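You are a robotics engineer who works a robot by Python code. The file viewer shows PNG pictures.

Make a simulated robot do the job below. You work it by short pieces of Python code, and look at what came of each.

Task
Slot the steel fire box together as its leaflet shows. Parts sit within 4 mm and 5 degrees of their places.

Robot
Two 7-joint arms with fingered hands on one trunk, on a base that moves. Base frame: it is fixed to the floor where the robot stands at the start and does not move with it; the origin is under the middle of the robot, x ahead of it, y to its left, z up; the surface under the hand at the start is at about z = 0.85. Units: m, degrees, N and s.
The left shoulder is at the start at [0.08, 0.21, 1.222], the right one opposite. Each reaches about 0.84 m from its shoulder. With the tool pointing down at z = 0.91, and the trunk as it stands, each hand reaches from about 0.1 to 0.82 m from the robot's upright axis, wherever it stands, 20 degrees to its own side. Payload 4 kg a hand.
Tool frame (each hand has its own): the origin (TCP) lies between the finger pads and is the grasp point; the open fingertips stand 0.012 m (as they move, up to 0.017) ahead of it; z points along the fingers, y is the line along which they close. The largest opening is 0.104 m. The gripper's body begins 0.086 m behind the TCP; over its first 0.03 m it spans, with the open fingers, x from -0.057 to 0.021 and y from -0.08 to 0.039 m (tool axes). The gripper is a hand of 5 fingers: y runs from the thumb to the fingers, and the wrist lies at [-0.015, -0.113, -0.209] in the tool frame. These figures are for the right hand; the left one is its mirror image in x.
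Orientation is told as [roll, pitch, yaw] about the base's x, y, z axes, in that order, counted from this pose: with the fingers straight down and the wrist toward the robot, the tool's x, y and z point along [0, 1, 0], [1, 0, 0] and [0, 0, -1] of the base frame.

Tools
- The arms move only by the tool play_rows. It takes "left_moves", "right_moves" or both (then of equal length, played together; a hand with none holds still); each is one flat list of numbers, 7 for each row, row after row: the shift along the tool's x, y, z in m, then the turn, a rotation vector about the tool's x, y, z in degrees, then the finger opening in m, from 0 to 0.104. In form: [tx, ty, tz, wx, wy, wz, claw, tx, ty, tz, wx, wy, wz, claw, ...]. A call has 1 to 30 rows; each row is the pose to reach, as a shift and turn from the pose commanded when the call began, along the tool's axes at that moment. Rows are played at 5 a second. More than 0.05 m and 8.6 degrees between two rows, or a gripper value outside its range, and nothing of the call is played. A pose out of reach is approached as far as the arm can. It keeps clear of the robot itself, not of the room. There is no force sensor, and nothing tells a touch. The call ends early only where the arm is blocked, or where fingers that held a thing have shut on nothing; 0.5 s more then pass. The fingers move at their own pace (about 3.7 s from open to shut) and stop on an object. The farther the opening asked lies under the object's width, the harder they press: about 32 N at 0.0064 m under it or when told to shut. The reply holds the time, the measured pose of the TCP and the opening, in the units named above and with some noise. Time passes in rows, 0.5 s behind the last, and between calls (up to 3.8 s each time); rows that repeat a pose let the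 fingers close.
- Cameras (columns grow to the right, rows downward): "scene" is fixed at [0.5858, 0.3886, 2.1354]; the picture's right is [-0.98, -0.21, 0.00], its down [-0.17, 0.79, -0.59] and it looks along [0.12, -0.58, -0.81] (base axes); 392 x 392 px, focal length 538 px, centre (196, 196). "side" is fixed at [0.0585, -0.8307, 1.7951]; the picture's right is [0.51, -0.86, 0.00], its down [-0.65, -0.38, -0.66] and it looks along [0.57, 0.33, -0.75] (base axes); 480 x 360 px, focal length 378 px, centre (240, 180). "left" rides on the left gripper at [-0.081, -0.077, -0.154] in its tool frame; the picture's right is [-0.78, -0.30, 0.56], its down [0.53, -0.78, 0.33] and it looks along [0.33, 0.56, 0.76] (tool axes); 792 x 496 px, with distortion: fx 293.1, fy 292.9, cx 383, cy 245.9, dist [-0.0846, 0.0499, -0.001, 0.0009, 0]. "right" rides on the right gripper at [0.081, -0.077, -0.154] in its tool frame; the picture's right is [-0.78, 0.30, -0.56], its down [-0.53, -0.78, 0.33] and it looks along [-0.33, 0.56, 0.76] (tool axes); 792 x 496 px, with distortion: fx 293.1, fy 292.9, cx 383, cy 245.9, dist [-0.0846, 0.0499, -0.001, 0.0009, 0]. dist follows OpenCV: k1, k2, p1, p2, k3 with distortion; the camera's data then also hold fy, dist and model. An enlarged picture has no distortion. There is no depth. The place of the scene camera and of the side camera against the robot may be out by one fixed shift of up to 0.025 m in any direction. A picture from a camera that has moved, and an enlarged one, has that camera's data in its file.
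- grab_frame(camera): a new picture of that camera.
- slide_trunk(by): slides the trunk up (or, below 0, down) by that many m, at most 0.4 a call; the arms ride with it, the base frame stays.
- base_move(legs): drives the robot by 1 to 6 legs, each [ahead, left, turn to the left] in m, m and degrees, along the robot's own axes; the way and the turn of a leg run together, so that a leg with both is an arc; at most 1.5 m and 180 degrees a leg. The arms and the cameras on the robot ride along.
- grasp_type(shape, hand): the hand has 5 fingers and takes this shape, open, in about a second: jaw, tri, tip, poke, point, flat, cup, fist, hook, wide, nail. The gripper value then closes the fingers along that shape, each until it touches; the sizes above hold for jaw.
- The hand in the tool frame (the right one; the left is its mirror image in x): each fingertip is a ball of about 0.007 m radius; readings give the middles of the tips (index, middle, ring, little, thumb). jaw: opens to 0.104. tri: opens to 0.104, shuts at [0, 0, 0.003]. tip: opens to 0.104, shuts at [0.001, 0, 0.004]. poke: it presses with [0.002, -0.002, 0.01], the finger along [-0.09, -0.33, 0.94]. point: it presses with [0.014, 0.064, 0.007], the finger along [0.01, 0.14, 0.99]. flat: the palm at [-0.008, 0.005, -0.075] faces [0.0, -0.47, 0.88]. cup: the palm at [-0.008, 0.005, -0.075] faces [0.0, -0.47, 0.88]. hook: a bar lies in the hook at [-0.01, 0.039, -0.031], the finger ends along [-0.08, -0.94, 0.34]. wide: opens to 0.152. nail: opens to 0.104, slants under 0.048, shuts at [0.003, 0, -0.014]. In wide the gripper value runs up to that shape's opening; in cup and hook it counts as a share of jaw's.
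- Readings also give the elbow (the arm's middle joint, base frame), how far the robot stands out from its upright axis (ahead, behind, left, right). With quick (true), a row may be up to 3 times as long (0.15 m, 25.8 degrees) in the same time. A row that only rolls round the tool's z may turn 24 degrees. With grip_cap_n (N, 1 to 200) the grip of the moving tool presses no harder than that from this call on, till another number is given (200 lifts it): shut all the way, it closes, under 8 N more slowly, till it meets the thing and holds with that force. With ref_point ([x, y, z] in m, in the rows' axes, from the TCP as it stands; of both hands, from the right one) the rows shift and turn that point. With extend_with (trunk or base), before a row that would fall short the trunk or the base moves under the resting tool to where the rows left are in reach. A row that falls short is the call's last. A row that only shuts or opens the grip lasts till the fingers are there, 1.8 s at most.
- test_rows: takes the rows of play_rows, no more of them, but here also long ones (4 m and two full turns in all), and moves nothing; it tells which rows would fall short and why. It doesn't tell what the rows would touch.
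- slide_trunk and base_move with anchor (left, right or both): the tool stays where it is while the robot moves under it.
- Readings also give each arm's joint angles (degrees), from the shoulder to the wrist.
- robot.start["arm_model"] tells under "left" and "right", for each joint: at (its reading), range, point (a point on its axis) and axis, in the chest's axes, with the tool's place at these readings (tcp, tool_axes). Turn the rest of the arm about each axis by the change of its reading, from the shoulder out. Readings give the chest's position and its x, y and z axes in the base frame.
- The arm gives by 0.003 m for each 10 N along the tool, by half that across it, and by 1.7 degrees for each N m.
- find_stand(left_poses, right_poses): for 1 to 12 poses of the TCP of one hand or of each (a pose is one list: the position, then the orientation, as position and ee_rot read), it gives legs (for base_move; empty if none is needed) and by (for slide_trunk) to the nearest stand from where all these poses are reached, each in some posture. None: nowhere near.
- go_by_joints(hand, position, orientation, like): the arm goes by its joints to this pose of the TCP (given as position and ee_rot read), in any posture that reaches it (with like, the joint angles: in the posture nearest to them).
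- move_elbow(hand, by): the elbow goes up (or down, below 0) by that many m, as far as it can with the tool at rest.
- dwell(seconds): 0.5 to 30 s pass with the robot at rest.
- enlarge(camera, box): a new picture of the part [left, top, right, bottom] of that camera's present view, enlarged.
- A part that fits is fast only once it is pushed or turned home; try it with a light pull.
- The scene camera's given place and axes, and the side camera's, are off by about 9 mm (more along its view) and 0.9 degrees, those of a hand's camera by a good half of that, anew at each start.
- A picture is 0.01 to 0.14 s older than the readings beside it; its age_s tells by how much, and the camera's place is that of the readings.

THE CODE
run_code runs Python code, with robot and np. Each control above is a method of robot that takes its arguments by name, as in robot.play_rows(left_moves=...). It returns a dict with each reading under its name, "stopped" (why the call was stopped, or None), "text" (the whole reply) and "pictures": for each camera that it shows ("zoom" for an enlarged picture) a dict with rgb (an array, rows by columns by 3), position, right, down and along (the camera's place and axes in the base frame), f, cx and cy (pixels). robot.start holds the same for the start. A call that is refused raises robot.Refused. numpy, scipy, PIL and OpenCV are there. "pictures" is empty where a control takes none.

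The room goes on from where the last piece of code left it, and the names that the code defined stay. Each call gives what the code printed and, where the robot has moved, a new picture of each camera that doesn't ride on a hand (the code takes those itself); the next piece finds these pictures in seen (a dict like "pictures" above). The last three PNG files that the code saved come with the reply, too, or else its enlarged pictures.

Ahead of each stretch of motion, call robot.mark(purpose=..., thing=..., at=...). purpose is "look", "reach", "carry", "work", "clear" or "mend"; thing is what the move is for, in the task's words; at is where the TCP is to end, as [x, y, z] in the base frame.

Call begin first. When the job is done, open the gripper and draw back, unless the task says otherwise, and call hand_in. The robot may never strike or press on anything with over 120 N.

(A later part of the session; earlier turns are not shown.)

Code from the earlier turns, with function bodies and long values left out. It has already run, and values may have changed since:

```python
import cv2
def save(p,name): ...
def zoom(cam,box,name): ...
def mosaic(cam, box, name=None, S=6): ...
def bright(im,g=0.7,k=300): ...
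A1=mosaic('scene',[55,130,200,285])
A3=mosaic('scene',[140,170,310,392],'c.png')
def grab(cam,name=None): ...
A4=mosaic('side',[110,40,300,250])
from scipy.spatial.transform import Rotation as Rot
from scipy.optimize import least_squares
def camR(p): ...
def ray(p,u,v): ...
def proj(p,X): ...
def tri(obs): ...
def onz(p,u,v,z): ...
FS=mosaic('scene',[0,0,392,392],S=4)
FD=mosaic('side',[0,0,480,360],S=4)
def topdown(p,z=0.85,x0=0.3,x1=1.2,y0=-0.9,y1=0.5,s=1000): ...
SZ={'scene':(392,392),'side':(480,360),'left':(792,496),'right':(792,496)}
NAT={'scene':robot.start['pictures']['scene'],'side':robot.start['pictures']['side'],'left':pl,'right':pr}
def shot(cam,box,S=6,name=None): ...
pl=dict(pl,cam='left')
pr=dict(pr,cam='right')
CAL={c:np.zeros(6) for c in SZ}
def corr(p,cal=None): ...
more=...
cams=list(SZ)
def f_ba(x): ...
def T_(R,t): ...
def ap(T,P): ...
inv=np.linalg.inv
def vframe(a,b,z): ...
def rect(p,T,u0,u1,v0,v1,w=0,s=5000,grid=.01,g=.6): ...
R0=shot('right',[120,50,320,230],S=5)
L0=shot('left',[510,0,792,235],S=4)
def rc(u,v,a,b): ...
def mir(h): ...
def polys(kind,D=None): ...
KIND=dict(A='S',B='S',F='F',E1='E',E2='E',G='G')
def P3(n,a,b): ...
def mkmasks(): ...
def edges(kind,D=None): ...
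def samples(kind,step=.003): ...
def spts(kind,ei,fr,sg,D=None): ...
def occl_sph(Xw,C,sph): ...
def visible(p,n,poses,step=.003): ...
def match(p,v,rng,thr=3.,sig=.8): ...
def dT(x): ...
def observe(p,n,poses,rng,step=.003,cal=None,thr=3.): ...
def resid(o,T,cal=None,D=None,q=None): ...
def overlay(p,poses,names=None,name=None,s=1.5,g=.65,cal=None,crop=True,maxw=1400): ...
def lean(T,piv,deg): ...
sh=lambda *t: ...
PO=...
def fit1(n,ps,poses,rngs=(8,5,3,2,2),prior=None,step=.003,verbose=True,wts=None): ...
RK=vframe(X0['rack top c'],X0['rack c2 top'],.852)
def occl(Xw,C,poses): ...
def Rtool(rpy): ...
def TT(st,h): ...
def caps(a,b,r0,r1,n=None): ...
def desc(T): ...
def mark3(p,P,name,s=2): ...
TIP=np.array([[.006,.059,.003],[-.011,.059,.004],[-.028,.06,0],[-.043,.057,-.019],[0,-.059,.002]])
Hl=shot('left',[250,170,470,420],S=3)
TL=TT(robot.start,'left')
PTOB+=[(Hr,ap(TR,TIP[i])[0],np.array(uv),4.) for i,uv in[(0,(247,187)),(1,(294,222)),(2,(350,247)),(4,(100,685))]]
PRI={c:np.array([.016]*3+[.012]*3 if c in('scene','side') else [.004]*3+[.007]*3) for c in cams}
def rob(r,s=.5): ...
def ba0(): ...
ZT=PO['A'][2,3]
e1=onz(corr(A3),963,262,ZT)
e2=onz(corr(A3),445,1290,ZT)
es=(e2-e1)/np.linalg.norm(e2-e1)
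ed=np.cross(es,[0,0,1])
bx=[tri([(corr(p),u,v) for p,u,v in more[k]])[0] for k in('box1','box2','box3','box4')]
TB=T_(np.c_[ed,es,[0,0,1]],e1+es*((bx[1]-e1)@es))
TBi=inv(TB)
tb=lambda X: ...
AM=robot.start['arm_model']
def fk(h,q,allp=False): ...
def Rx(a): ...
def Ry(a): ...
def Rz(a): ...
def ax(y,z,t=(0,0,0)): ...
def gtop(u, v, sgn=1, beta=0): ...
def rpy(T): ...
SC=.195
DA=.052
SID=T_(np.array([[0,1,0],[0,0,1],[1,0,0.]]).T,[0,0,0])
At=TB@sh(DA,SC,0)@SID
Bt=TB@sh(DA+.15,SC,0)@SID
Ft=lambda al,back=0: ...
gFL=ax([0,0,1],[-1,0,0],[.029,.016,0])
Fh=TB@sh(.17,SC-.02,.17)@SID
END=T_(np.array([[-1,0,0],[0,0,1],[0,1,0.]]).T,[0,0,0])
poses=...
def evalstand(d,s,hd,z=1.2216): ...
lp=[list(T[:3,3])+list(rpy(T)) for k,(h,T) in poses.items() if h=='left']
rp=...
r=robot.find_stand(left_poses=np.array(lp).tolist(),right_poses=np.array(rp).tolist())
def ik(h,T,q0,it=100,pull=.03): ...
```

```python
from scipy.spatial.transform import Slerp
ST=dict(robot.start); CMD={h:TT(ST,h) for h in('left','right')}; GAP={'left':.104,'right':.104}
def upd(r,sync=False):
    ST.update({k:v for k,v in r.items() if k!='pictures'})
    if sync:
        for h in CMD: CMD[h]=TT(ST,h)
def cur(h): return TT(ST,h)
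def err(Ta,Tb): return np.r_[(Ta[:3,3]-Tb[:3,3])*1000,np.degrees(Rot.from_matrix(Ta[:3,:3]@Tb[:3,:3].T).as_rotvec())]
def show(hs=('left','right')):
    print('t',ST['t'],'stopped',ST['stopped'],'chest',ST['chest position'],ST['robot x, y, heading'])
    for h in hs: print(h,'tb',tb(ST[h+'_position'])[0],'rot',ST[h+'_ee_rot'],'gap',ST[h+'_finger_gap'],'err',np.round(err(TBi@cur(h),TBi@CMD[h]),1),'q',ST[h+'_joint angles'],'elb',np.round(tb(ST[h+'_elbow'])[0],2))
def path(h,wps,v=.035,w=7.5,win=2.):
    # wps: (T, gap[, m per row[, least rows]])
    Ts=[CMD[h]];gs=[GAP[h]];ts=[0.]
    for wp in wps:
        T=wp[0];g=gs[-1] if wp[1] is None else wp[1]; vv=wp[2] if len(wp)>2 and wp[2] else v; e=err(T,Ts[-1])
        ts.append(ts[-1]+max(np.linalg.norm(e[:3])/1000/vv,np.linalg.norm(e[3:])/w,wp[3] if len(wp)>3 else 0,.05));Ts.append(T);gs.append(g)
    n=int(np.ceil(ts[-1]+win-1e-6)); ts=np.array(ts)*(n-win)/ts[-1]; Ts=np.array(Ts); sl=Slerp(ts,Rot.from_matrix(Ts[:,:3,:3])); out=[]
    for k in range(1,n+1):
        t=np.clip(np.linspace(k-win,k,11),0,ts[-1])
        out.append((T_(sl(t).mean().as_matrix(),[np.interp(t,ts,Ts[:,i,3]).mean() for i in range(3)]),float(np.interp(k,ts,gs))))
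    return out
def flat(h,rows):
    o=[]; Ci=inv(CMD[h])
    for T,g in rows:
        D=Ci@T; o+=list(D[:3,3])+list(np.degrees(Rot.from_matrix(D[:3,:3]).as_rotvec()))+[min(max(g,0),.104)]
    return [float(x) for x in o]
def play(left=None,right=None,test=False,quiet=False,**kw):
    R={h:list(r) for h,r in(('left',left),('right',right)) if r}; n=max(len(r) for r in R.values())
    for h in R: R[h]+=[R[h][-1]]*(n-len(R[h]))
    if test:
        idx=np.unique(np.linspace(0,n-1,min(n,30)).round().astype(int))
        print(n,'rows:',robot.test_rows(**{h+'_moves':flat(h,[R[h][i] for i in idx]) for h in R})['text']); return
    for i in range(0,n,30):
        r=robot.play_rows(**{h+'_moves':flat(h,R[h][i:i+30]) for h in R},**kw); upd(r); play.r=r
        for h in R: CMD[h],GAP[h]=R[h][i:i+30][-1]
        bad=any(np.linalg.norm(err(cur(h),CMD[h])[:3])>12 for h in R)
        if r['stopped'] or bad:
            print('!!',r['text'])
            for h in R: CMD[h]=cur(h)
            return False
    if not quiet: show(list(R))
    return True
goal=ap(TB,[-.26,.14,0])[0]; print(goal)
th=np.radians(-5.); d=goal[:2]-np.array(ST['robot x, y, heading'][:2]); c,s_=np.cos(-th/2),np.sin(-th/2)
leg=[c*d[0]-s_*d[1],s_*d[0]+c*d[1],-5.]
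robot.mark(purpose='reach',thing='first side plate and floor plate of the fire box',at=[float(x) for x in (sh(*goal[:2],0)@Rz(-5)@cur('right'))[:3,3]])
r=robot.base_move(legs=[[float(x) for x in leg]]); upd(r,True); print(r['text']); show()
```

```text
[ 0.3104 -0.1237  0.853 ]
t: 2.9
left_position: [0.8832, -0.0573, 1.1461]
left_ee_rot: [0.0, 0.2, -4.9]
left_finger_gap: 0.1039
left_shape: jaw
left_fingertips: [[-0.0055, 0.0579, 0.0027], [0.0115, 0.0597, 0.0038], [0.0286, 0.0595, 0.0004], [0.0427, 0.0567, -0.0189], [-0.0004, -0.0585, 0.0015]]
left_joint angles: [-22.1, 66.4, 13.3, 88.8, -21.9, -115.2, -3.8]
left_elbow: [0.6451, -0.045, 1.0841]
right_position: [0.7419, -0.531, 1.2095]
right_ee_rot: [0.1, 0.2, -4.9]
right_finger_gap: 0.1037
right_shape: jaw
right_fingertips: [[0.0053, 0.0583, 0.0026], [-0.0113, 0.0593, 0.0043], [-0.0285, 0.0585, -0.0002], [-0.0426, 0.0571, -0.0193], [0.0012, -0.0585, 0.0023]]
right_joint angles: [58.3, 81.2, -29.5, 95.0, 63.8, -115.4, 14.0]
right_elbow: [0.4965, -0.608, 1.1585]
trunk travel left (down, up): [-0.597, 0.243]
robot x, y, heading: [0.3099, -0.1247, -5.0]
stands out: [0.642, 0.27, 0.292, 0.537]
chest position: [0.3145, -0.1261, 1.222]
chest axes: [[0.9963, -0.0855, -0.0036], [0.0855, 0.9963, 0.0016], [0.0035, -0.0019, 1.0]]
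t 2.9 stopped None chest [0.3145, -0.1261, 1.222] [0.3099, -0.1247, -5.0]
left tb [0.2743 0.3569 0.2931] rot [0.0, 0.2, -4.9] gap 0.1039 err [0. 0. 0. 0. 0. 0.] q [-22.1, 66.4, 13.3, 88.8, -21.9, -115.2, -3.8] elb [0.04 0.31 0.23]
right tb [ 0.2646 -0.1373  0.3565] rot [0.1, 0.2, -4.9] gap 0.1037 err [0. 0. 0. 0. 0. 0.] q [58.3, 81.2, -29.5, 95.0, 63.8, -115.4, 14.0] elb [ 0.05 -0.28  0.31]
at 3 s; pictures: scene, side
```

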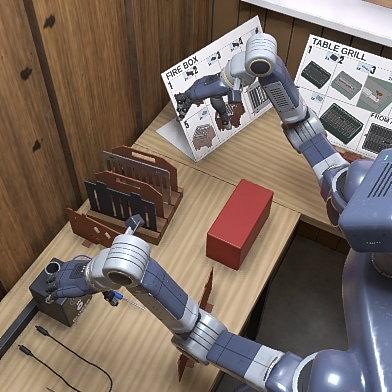

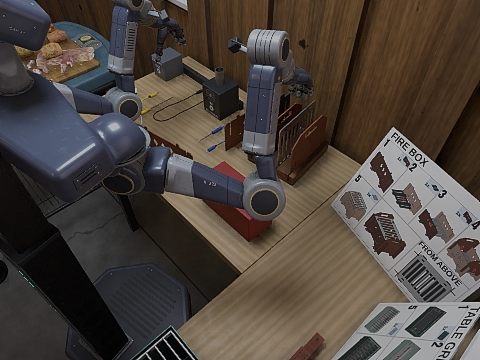

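```python
def handsph(h,T=None,tips=None,arm=True):
    T=cur(h) if T is None else T; m=np.array([1 if h=='right' else -1,1,1]); tp=np.array(ST[h+'_fingertips'] if tips is None else tips)*m
    mcp=np.array([[.012,.024,-.077],[-.009,.028,-.073],[-.029,.025,-.076],[-.047,.02,-.08]]); S=[]
    for i in range(4):
        mid=(mcp[i]+tp[i])/2+[0,.012,.004]; S+=[caps(mcp[i],mid,.012,.011),caps(mid,tp[i],.011,.0095),caps(mcp[i],[mcp[i][0]*.6-.006,-.04,-.125],.014,.016)]
    mid=(np.array([0,-.03,-.095])+tp[4])/2+[0,-.008,0]
    S+=[caps([0,-.03,-.095],mid,.017,.014),caps(mid,tp[4],.014,.0105),caps([-.015,-.06,-.138],[-.015,-.113,-.209],.04,.05),caps([.085,-.087,-.168],[.085,-.088,-.169],.021,.021)]
    S=np.vstack(S); S[:,:3]=ap(T,S[:,:3]*m)
    if arm:
        C=T_(np.array(ST['chest axes']).T,ST['chest position']); P=ap(C,fk(h,ST[h+'_joint angles'],True)[1])
        S=np.vstack([S,caps(P[5],P[3],.045,.055),caps(P[3],P[1],.055,.075)])
    return S
def look(cam,names,S=None,poses=None,pad=10):
    poses=poses or PO
    if cam in('left','right'):
        base=dict(grab(cam),cam=cam)
    else: base=dict(NAT[cam],cam=cam)
    q=corr(base); X=np.vstack([ap(poses[n],spts(KIND[n],*samples(KIND[n],.01))[0]) for n in names]); dd=X-q['position']; X=X[dd@q['along']>.45*np.linalg.norm(dd,axis=1)]
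    if len(X)==0: return None
    uv=proj(q,X); W,H=SZ[cam]; uv=uv[(uv[:,0]>-10)&(uv[:,0]<W+10)&(uv[:,1]>-10)&(uv[:,1]<H+10)]
    if len(uv)==0: return None
    p=shot(cam,np.r_[uv.min(0)-pad,uv.max(0)+pad],S or (6 if cam in('scene','side') else 3))
    p['sph']=np.vstack([handsph('left'),handsph('right')]); p['st']=dict(ST); p['nat']=base
    return p
def coarse(n,ps,poses,span=.008,stp=.001,rots=None):
    # search over shifts (and given turns) for the best edge support
    best=(-1,None); g=np.arange(-span,span+1e-9,stp); G=np.array(np.meshgrid(g,g,g)).reshape(3,-1).T; T0=poses[n]
    for p in ps:
        if '_gx' not in p:
            a=cv2.GaussianBlur(np.sqrt(p['rgb'].astype(np.float32))*16,(0,0),1.5); p['_gx']=cv2.Sobel(a,-1,1,0)/8; p['_gy']=cv2.Sobel(a,-1,0,1)/8
    for Rr in (rots or [np.eye(4)]):
        T=T0@Rr; po=dict(poses); po[n]=T; sc=np.zeros(len(G))
        for p in ps:
            q=corr(p); v=visible(q,n,po,.008); k=~v['crease']
            if k.sum()==0: continue
            X=ap(T,v['P'][k]); uv=proj(q,(X[None]+G[:,None]).reshape(-1,3)).astype(int); H,W=p['rgb'].shape[:2]
            i=uv[:,1].clip(0,H-1);j=uv[:,0].clip(0,W-1); nn=np.tile(v['n'][k],(len(G),1))
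            a=np.linalg.norm(p['_gx'][i,j]*nn[:,:1]+p['_gy'][i,j]*nn[:,1:],axis=1)-np.linalg.norm(p['_gx'][i,j]*nn[:,1:]-p['_gy'][i,j]*nn[:,:1],axis=1)
            sc+=np.sqrt(a.clip(0,30)).reshape(len(G),-1).sum(1)
        if sc.max()>best[0]: best=(sc.max(),sh(*G[sc.argmax()])@T)
    poses[n]=best[1]
R1=look('right',['B','F','E1','E2','G'],S=4); L1_=look('left',['A','B'],S=3)
overlay(R1,PO,None,'a.png')
if L1_: overlay(L1_,PO,None,'b.png')
```

```text
at 3 s; pictures: a.png, b.png
```

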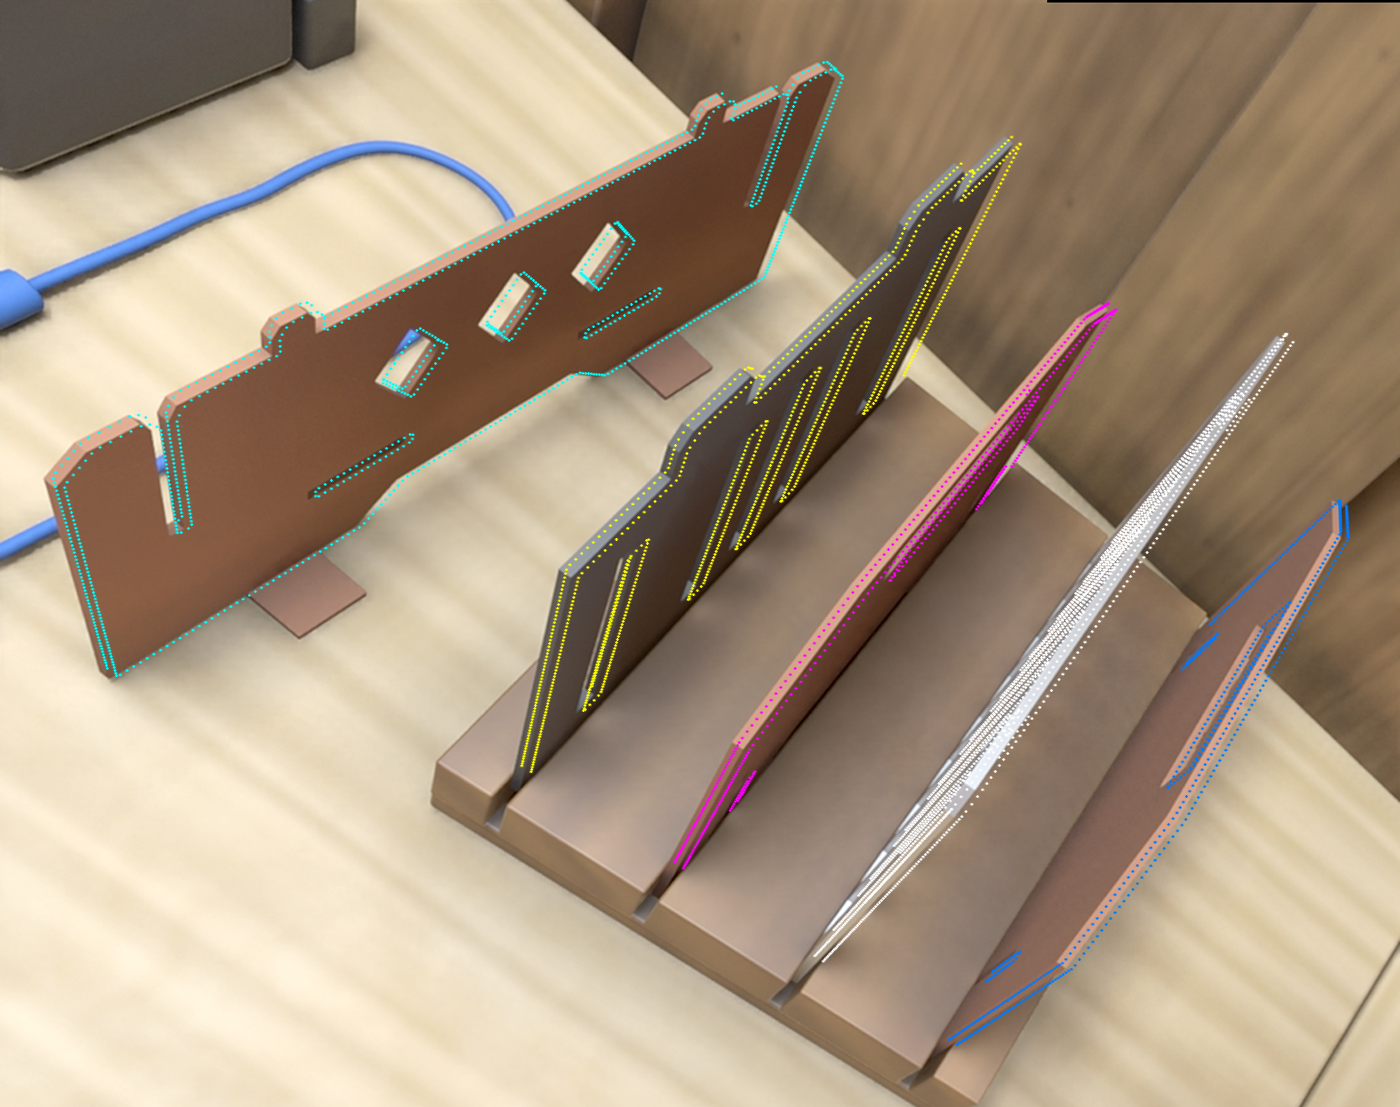

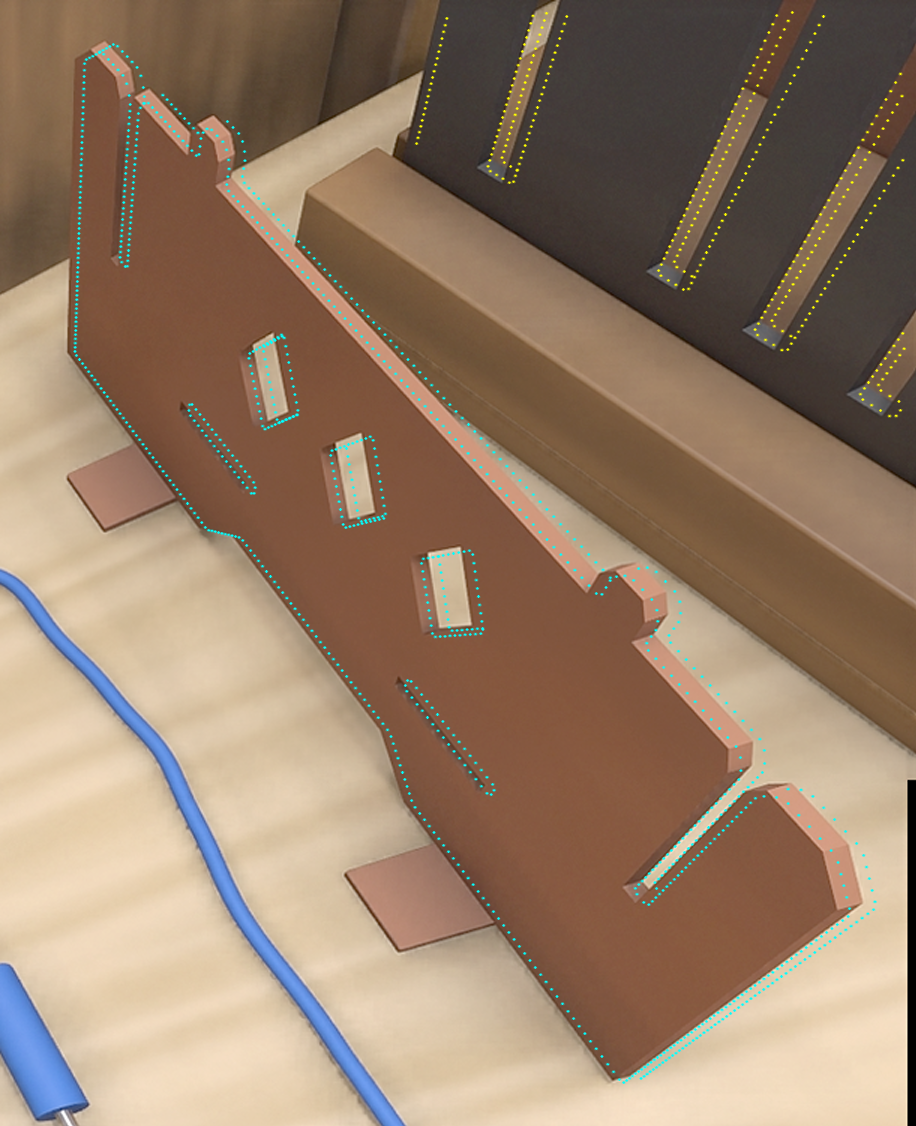

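```python
def nomT(p): return T_(camR(p),p['position'])
def camT(p,cal=None):
    if 'fix' in p: return p['fix']
    return nomT(p)@dT((cal or CAL)[p['cam']])
def withT(p,T):
    q=dict(p); q['position']=T[:3,3]; q['right'],q['down'],q['along']=T[:3,:3].T; return q
def corr(p,cal=None): return withT(p,camT(p,cal))
def vec(T): return np.r_[T[:3,3],Rot.from_matrix(T[:3,:3]).as_rotvec()]
def resect(p,names,poses=None,span=.006,rngs=(5,3,2,1.5)):
    poses=poses or PO
    if span:
        po=dict(poses); coarse(names[0],[p],po,span); p['fix']=poses[names[0]]@inv(po[names[0]])@camT(p)
    else: p['fix']=camT(p)
    for k,rng in enumerate(rngs):
        ob=[observe(p,n,poses,rng) for n in (names[:1] if k==0 else names)]; T=p['fix']
        f=lambda x:np.concatenate([resid(o,poses[o['name']],q=withT(p,T@dT(x))) for o in ob]+[x/.05])
        s=least_squares(f,np.zeros(6),loss='cauchy',f_scale=max(.4,rng/5),x_scale=.001); p['fix']=T@dT(s.x)
    print('resect',p['cam'],len(s.fun),'med %.2f'%np.median(abs(s.fun)),np.round(err(p['fix'],nomT(p)@dT(CAL[p['cam']])),2))
HE=[]
resect(R0,['A'],span=0);resect(L0,['A'],span=0);resect(R1,['B','F','E1','E2']);resect(L1_,['B','F']); HE+=[R0,L0,R1,L1_]
PTOB+=[(Hl,ap(TL,TIP[i]*[-1,1,1])[0],np.array(uv),4.) for i,uv in[(0,(391,183)),(1,(342,222)),(2,(285,250)),(4,(560,700))]]
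def handeye():
    def unp(x):
        G=sh(.8,-.3,.95)@dT(x[:6])@sh(-.8,.3,-.95); cal=dict(CAL); cal['left']=CAL['left']+x[6:12]; cal['right']=CAL['right']+x[12:]
        for c in('scene','side'): N=nomT(NAT[c]); cal[c]=vec(inv(N)@G@N@dT(CAL[c]))
        return G,cal
    def f(x):
        G,cal=unp(x); r=[err(G@p['fix'],nomT(p)@dT(cal[p['cam']]))/[.6,.6,.6,.12,.12,.12] for p in HE]
        r+=[cal[c]/PRI[c] for c in cams]+[(proj(corr(p,cal),X)[0]-uv)/s/1.5 for p,X,uv,s in PTOB]+[x[3:5]/.0002]
        return np.concatenate(r)
    s=least_squares(f,np.zeros(18),x_scale=.001); G,cal=unp(s.x); CAL.update(cal)
    for p in HE: p['fix']=G@p['fix']; print(p['cam'],np.round(err(p['fix'],nomT(p)@dT(CAL[p['cam']])),2))
    for n in PO: PO[n]=G@PO[n]
    global TB,TBi,RK,ZT
    TB=G@TB;TBi=inv(TB);RK=G@RK;ZT=TB[2,3]
    print('gauge',s.x[:3]*1000,np.degrees(s.x[3:6]),'ZT',ZT)
    for c in('left','right'): print(c,CAL[c][:3]*1000,np.degrees(CAL[c][3:]))
handeye()
```

```text
resect right 536 med 0.17 [-0.21  0.22  0.14 -0.02 -0.01 -0.02]
resect left 476 med 0.02 [-0.01 -0.08  0.03  0.01 -0.   -0.  ]
resect right 1882 med 0.20 [-0.58 -0.57  1.22 -0.06 -0.15 -0.15]
resect left 733 med 0.02 [-1.59 -0.9  -1.96 -0.07 -0.05 -0.04]
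right [-0.    0.1  -0.34 -0.01  0.06  0.07]
left [ 0.3  -0.09  0.64 -0.01  0.08  0.02]
right [-0.11 -0.19  0.74 -0.04 -0.08 -0.07]
left [-1.01 -0.42 -1.35 -0.08  0.04 -0.01]
gauge [0.1152 0.8328 0.1061] [ 0.0025 -0.0017  0.1025] ZT 0.8530774452526129
left [-3.9751  1.334   1.0078] [ 0.0472 -0.181   0.2158]
right [-3.2889  1.3521 -5.9226] [-0.1417 -0.1065 -0.1715]
at 3 s; pictures: none, as the robot has not moved
```

```python
def mark(purpose,thing,T): robot.mark(purpose=purpose,thing=thing,at=[float(x) for x in T[:3,3]])
gA=PO['A']@gtop(0,.108); gF=PO['F']@gtop(0,.062,1,3)
Lr=path('left',[(sh(0,0,.055)@gA,.03,None,12),(gA,.022,.016)]); Rr=path('right',[(sh(0,0,.065)@gF,.03,None,12),(gF,.022,.018)])
play(Lr,Rr,test=True)
```

```text
18 rows: every row is in reach
left fingertips at the last pose, as now bent (base frame): [[0.73, -0.162, 0.958], [0.732, -0.145, 0.957], [0.735, -0.129, 0.961], [0.733, -0.113, 0.98], [0.614, -0.145, 0.959]]
right fingertips at the last pose, as now bent (base frame): [[0.94, -0.352, 1.011], [0.957, -0.353, 1.011], [0.974, -0.356, 1.016], [0.987, -0.359, 1.035], [0.928, -0.468, 1.015]]
at 3 s; pictures: scene, side
```

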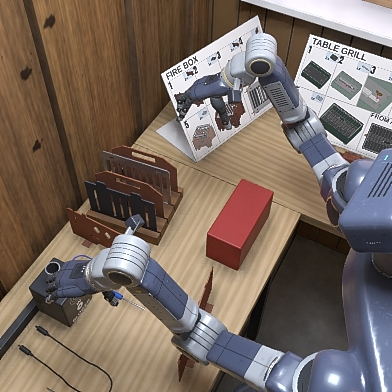

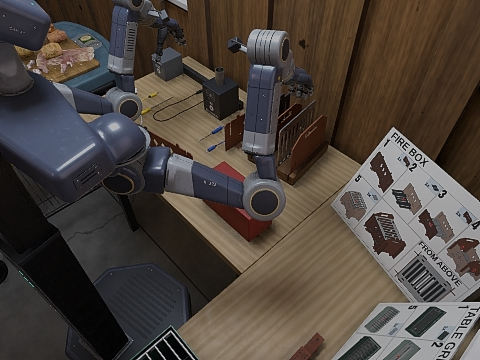

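```python
mark('reach','first side plate (left hand) and floor plate (right hand)',gA)
play(Lr,Rr)
print(ST['left_fingertips'],ST['right_fingertips'])
L2_=look('left',['A'],S=2); R2=look('right',['F','E1','G','B'],S=2)
overlay(L2_,PO,None,'a.png'); overlay(R2,PO,None,'b.png');
```

```text
t 7.7 stopped None chest [0.3139, -0.125, 1.2212] [0.3099, -0.1247, -5.0]
left tb [0.0965 0.2104 0.1087] rot [0.0, -0.1, -5.4] gap 0.0242 err [-1.2  1.1  0.7  0.  -0.1  0. ] q [-92.4, 26.6, 51.1, 121.4, -42.9, -99.6, 15.8] elb [-0.22  0.24  0.09]
right tb [0.42   0.0304 0.1631] rot [-2.9, 1.5, 81.0] gap 0.0222 err [-2.5  1.4  2.1  0.1  0.1 -0. ] q [22.6, 82.8, -50.1, 25.2, 85.9, -94.5, -85.9] elb [ 0.14 -0.13  0.32]
[[-0.0056, 0.021, 0.0028], [0.0108, 0.0175, 0.0028], [0.027, 0.0186, -0.0001], [0.0413, 0.0214, -0.0121], [-0.0011, -0.0131, 0.0007]] [[0.0057, 0.0184, 0.0041], [-0.0111, 0.018, 0.0038], [-0.0272, 0.0185, -0.0003], [-0.043, 0.0216, -0.0122], [0.0002, -0.0192, 0.0027]]
at 8 s; pictures: scene, side, a.png, b.png
```

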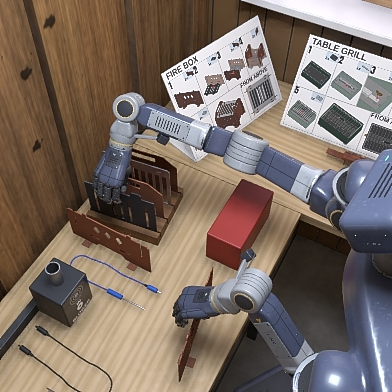

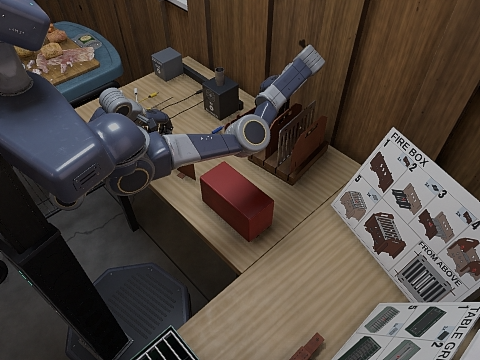

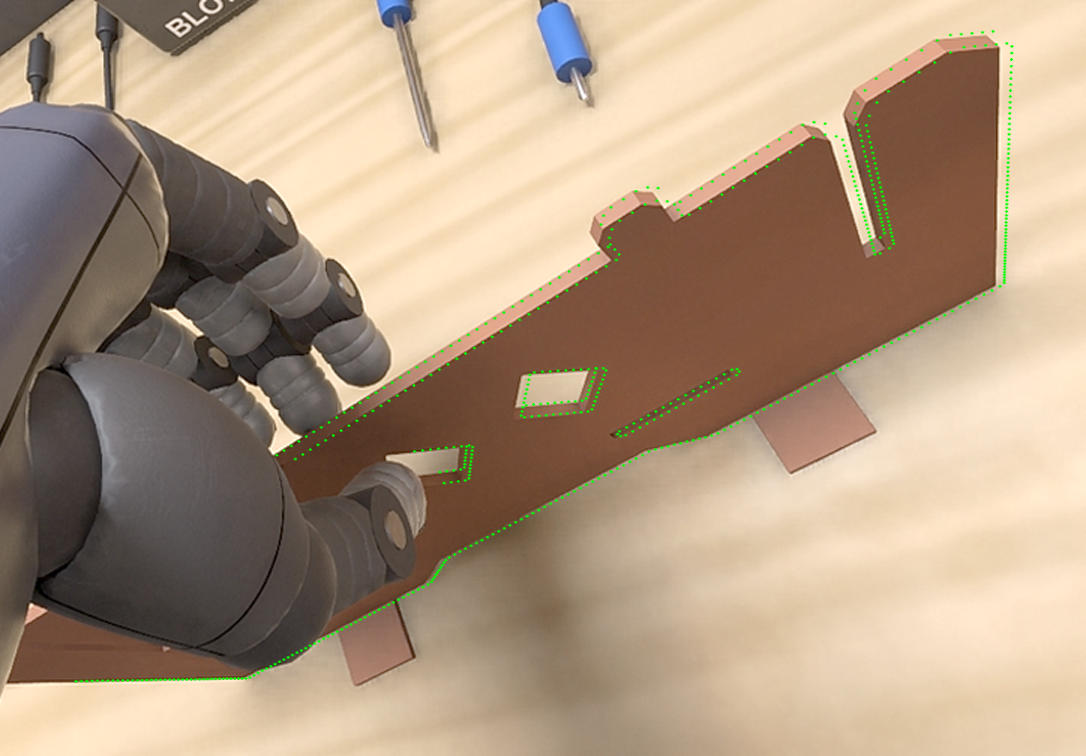

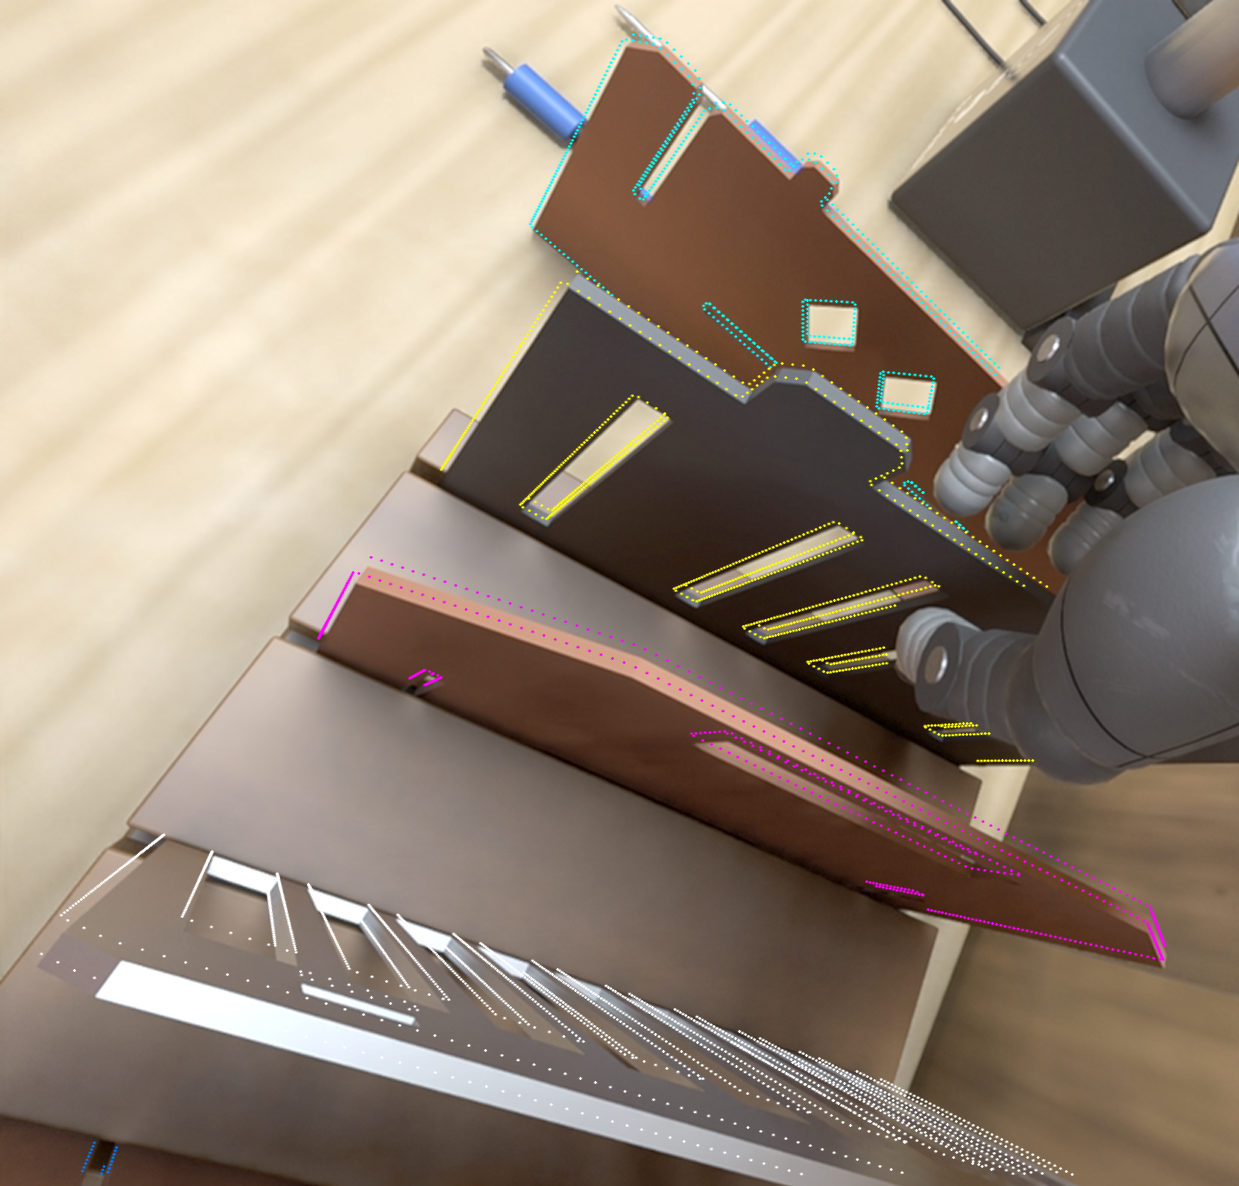

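```python
S2=look('scene',['A']); po=dict(PO); fit1('A',[S2],po,rngs=(3,2,1.5)); print(np.round(err(po['A'],PO['A']),2))
resect(L2_,['A']); resect(R2,['F','B','E1']); HE+=[L2_,R2]; handeye()
print('A in left tool',desc(inv(cur('left'))@PO['A']),ap(inv(PO['A']),ap(cur('left'),ST['left_fingertips'])))
print(ap(inv(PO['F']),ap(cur('right'),ST['right_fingertips'])))
Hs2=shot('scene',[160,255,265,340]); mark3(Hs2,ap(cur('left'),ST['left_fingertips']),'a.png')
Hs3=shot('scene',[80,120,160,215]); mark3(Hs3,ap(cur('right'),ST['right_fingertips']),'b.png')
```

```text
A [('scene', 337, 0.04)]
[ 0.03 -0.22 -0.22 -0.04 -0.   -0.01]
resect left 329 med 0.01 [ 0.05 -1.74 -0.3   0.02  0.15 -0.  ]
resect right 878 med 0.24 [-1.22 -0.81 -0.14  0.43 -0.05  0.16]
right [ 0.31 -0.06 -0.33 -0.    0.19  0.03]
left [ 0.21  0.41  0.69 -0.02  0.04  0.02]
right [ 0.19 -0.31  0.77 -0.02  0.05 -0.1 ]
left [-1.05  0.15 -1.27 -0.1  -0.01 -0.01]
left [ 0.04 -1.21 -0.23  0.01  0.11 -0.  ]
right [-0.6  -0.28 -0.08  0.3  -0.03  0.12]
gauge [ 0.1279  0.377  -0.0228] [ 0.0007 -0.0047  0.011 ] ZT 0.853031728073193
left [-3.8119  1.1711  1.0921] [ 0.0048 -0.1686  0.2253]
right [-3.7424  1.3058 -6.1417] [-0.0152 -0.0429 -0.1636]
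A in left tool pos [-0.0009  0.0008  0.1087] yaw 0.02 uz -0.00 wz 0.09 vz -89.91 [[-0.0047  0.106   0.02  ]
 [ 0.0117  0.106   0.0165]
 [ 0.0279  0.1089  0.0176]
 [ 0.0422  0.1209  0.0203]
 [-0.0002  0.108  -0.0141]]
[[ 0.0079  0.0598  0.0196]
 [-0.0089  0.061   0.0192]
 [-0.0248  0.0659  0.0196]
 [-0.04    0.0786  0.0227]
 [ 0.0025  0.0614 -0.018 ]]
at 8 s; pictures: a.png, b.png
```

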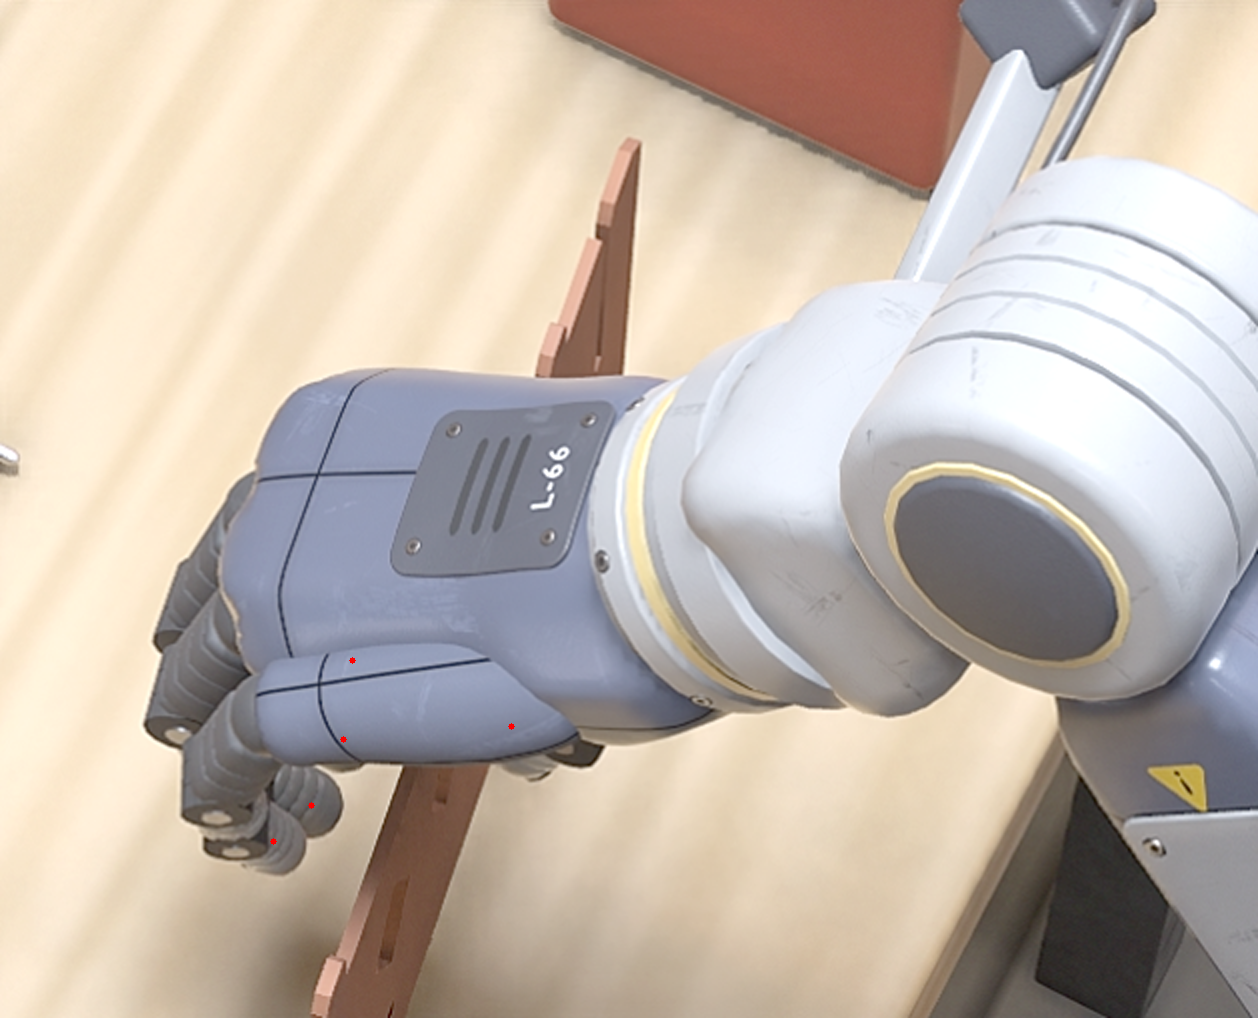

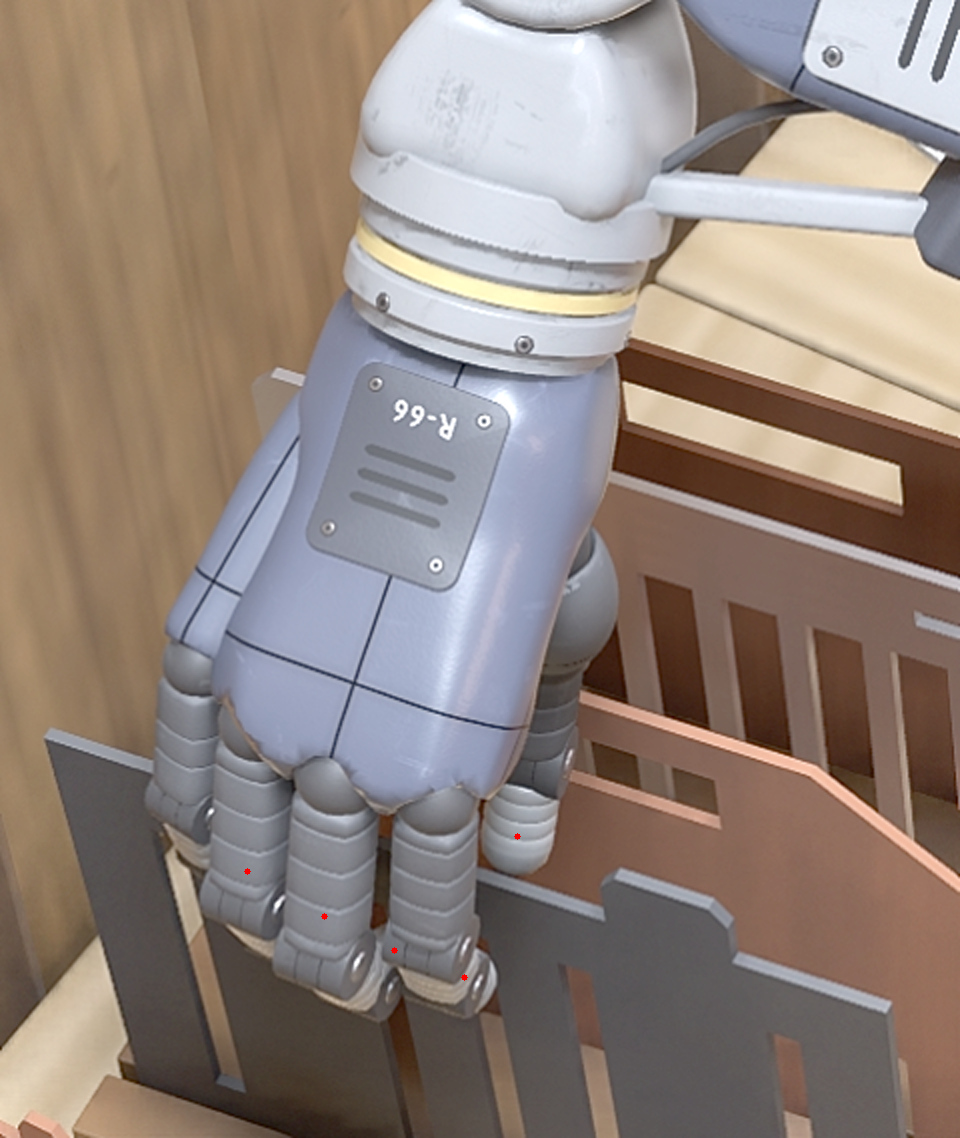

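```python
mark('reach','first side plate (left hand) and floor plate (right hand)',gA)
play([(CMD['left'],0.)]*3,[(sh(0,0,-.002)@CMD['right'],0.)]*3)
print(ST['left_fingertips'],ST['right_fingertips'])
L3=look('left',['A'],S=2); R3=look('right',['F','E1','B'],S=2)
def track(n,ps,span=.005,rots=None,**k):
    T0=PO[n].copy()
    if span: coarse(n,ps,PO,span,rots=rots)
    fit1(n,ps,PO,**k); print(n,'moved',np.round(err(TBi@PO[n],TBi@T0),2),'|',desc(TBi@PO[n]))
track('A',[L3]); resect(R3,['B','E1']); track('F',[R3])
print(ap(inv(PO['A']),ap(cur('left'),ST['left_fingertips'])));print(ap(inv(PO['F']),ap(cur('right'),ST['right_fingertips'])))
overlay(L3,PO,['A'],'a.png'); overlay(R3,PO,['F'],'b.png');
```

```text
t 8.8 stopped None chest [0.3142, -0.1249, 1.2212] [0.3099, -0.1247, -5.0]
left tb [0.0977 0.2096 0.1083] rot [0.0, -0.1, -5.4] gap 0.0064 err [ 0.   0.6  0.3  0.  -0.1  0. ] q [-92.4, 26.6, 51.1, 121.4, -43.0, -99.5, 15.7] elb [-0.22  0.24  0.1 ]
right tb [0.42   0.0305 0.1607] rot [-2.9, 1.5, 81.1] gap 0.0 err [-2.4  1.9  1.7  0.1  0.1  0.1] q [22.5, 82.7, -50.1, 25.0, 85.9, -94.4, -86.1] elb [ 0.14 -0.13  0.32]
[[-0.0063, 0.0058, 0.0048], [0.0109, 0.0075, 0.0033], [0.0265, 0.0051, 0.0008], [0.0428, 0.0061, -0.0124], [0.0001, -0.0166, 0.0035]] [[0.006, 0.0055, 0.0049], [-0.0115, 0.0058, 0.004], [-0.0263, 0.0051, 0.0012], [-0.0433, 0.0056, -0.0117], [0.001, -0.0109, 0.0039]]
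A [('left', 339, 0.01)]
A moved [ 0.09  1.2   0.8   0.24 -1.4   0.01] | pos [0.0978 0.2105 0.0008] yaw 99.95 uz -0.01 wz 1.42 vz 88.58
resect right 601 med 0.23 [-1.86  1.53  1.54 -0.06  0.09 -0.08]
F [('right', 505, 0.25)]
F moved [ 0.05 -0.4  -0.28  0.09  0.13 -0.15] | pos [0.4227 0.0269 0.0987] yaw -173.72 uz 0.12 wz -1.49 vz 88.50
[[-0.0072  0.1026  0.0081]
 [ 0.01    0.104   0.0098]
 [ 0.0256  0.1066  0.0075]
 [ 0.0419  0.1198  0.0088]
 [-0.0009  0.1044 -0.0143]]
[[ 0.0082  0.0569  0.0077]
 [-0.0092  0.0587  0.0081]
 [-0.0239  0.0623  0.0074]
 [-0.0402  0.076   0.008 ]
 [ 0.0032  0.0581 -0.0087]]
at 9 s; pictures: scene, side, a.png, b.png
```

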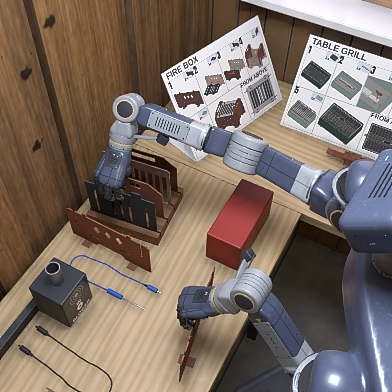

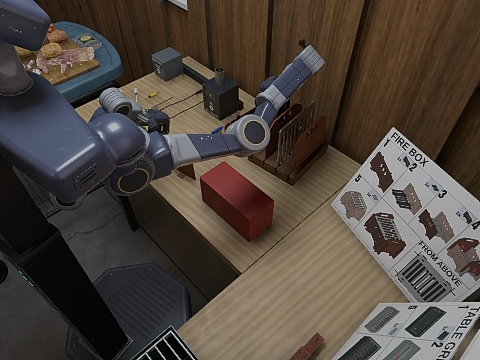

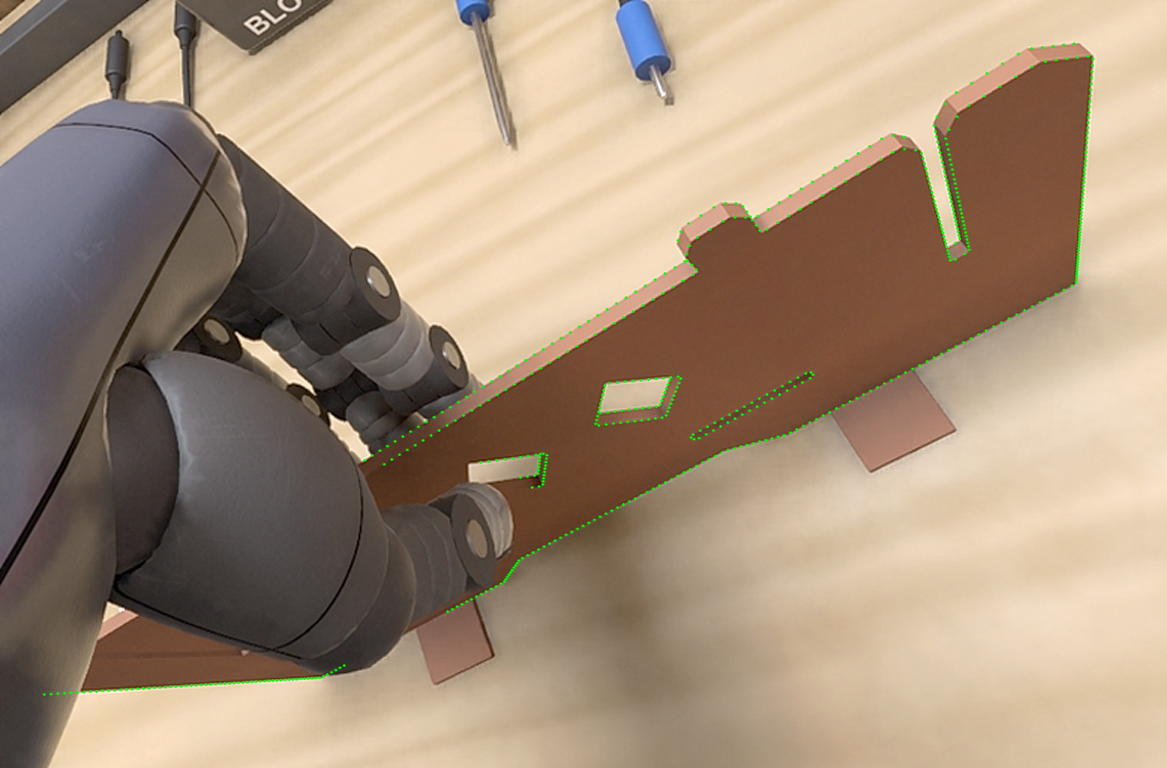

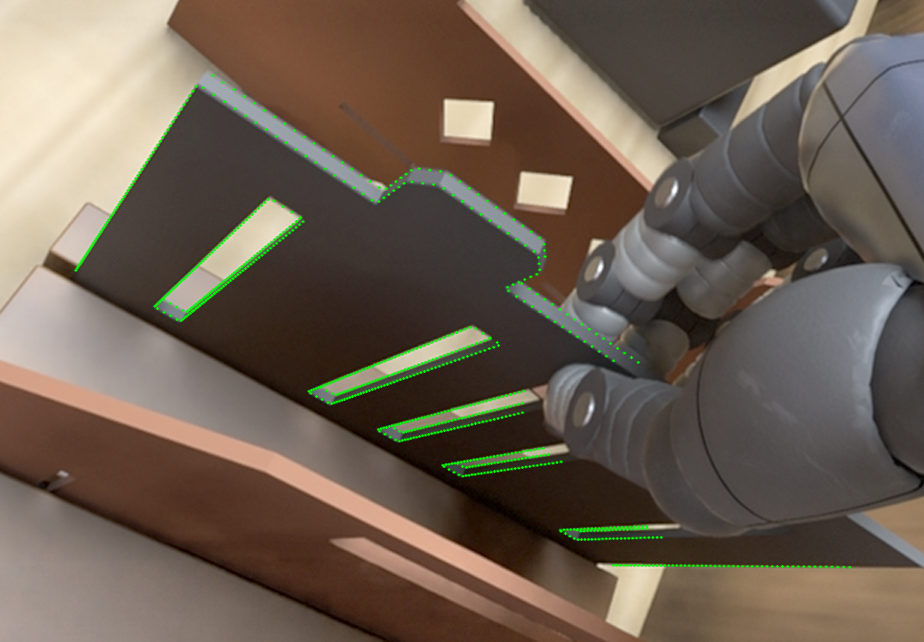

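```python
r=robot.dwell(seconds=0.5); upd(r); show()
print(ST['left_fingertips'],ST['right_fingertips'])
L3=look('left',['A'],S=2); track('A',[L3]); print(ap(inv(PO['A']),ap(cur('left'),ST['left_fingertips'])))
overlay(L3,PO,['A'],'a.png');
```

```text
t 9.6 stopped None chest [0.314, -0.1254, 1.221] [0.3099, -0.1247, -5.0]
left tb [0.0989 0.2092 0.1079] rot [0.1, 0.0, -5.5] gap 0.0 err [ 1.3  0.2 -0.1  0.1  0.  -0.1] q [-92.6, 26.3, 51.2, 121.5, -42.7, -99.5, 15.8] elb [-0.22  0.24  0.1 ]
right tb [0.4205 0.0296 0.1607] rot [-2.8, 1.6, 81.6] gap 0.0 err [-1.9  1.   1.7 -0.   0.2  0.5] q [22.3, 82.8, -50.1, 24.5, 85.9, -94.6, -86.7] elb [ 0.14 -0.13  0.32]
[[-0.0064, 0.0032, 0.0033], [0.0122, 0.0031, 0.0032], [0.0275, 0.0017, 0.0], [0.0428, 0.0017, -0.012], [-0.0009, -0.0087, 0.0008]] [[0.007, 0.0042, 0.0026], [-0.0097, 0.0043, 0.0026], [-0.0272, 0.0041, -0.0002], [-0.0429, 0.0024, -0.0121], [0.0006, -0.0081, 0.0028]]
A [('left', 207, 0.28)]
A moved [ 2.94 -2.24 -6.94 -0.43  0.7   1.22] | pos [ 0.1007  0.2083 -0.0061] yaw 101.17 uz -0.31 wz 0.65 vz 89.28
[[-0.0058  0.1107  0.0027]
 [ 0.0128  0.1109  0.0031]
 [ 0.0281  0.1143  0.0021]
 [ 0.0433  0.1264  0.0025]
 [-0.0001  0.1134 -0.009 ]]
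at 10 s; pictures: scene, side, a.png
```

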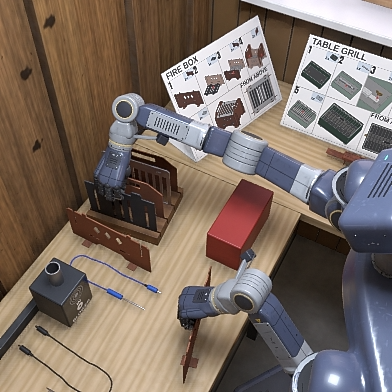

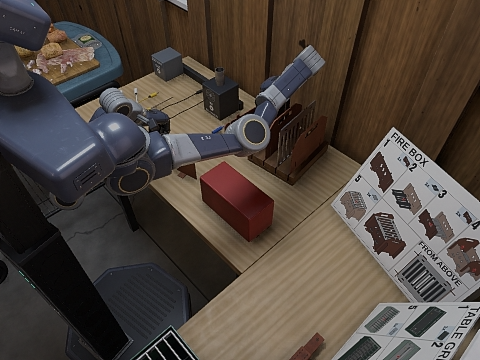

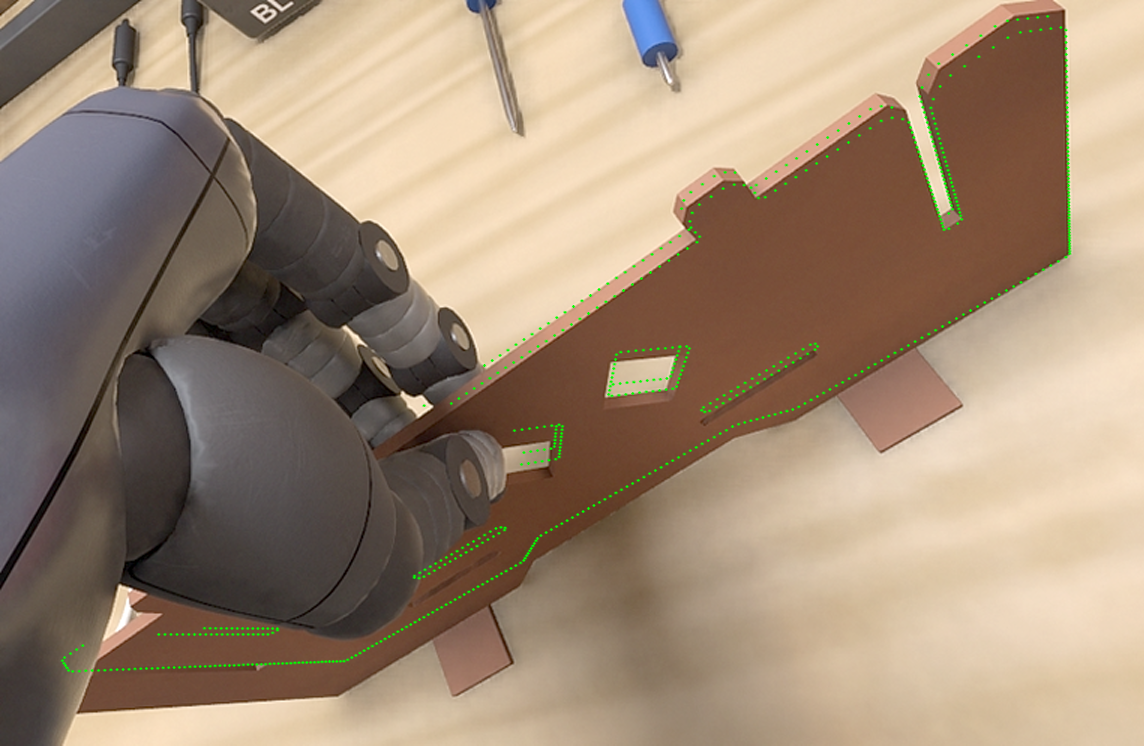

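```python
def about(p,R): return sh(*p)@R@sh(*-np.array(p))
PO['A']=TB@sh(.0977,.2093,0)@Rz(9.95)@SID
track('A',[L3],span=.004,rots=[about([0,.105,0],Ry(a)@Rx(b)) for a in np.arange(0,14,1.) for b in(-2,0,2)])
print(ap(inv(PO['A']),ap(cur('left'),ST['left_fingertips'])))
overlay(L3,PO,['A'],'a.png')
Hs2=shot('scene',[160,255,265,392]); mark3(Hs2,ap(cur('left'),ST['left_fingertips']),'b.png',1.6)
```

```text
A [('left', 377, 0.01)]
A moved [-3.76 -1.19  0.99  0.05 -0.09  3.4 ] | pos [0.0939 0.2081 0.001 ] yaw 103.35 uz 0.03 wz 0.10 vz 89.90
[[-0.0066  0.1036  0.0081]
 [ 0.012   0.1037  0.0091]
 [ 0.0273  0.107   0.0087]
 [ 0.0426  0.119   0.0096]
 [-0.0004  0.1062 -0.0035]]
at 10 s; pictures: a.png, b.png
```

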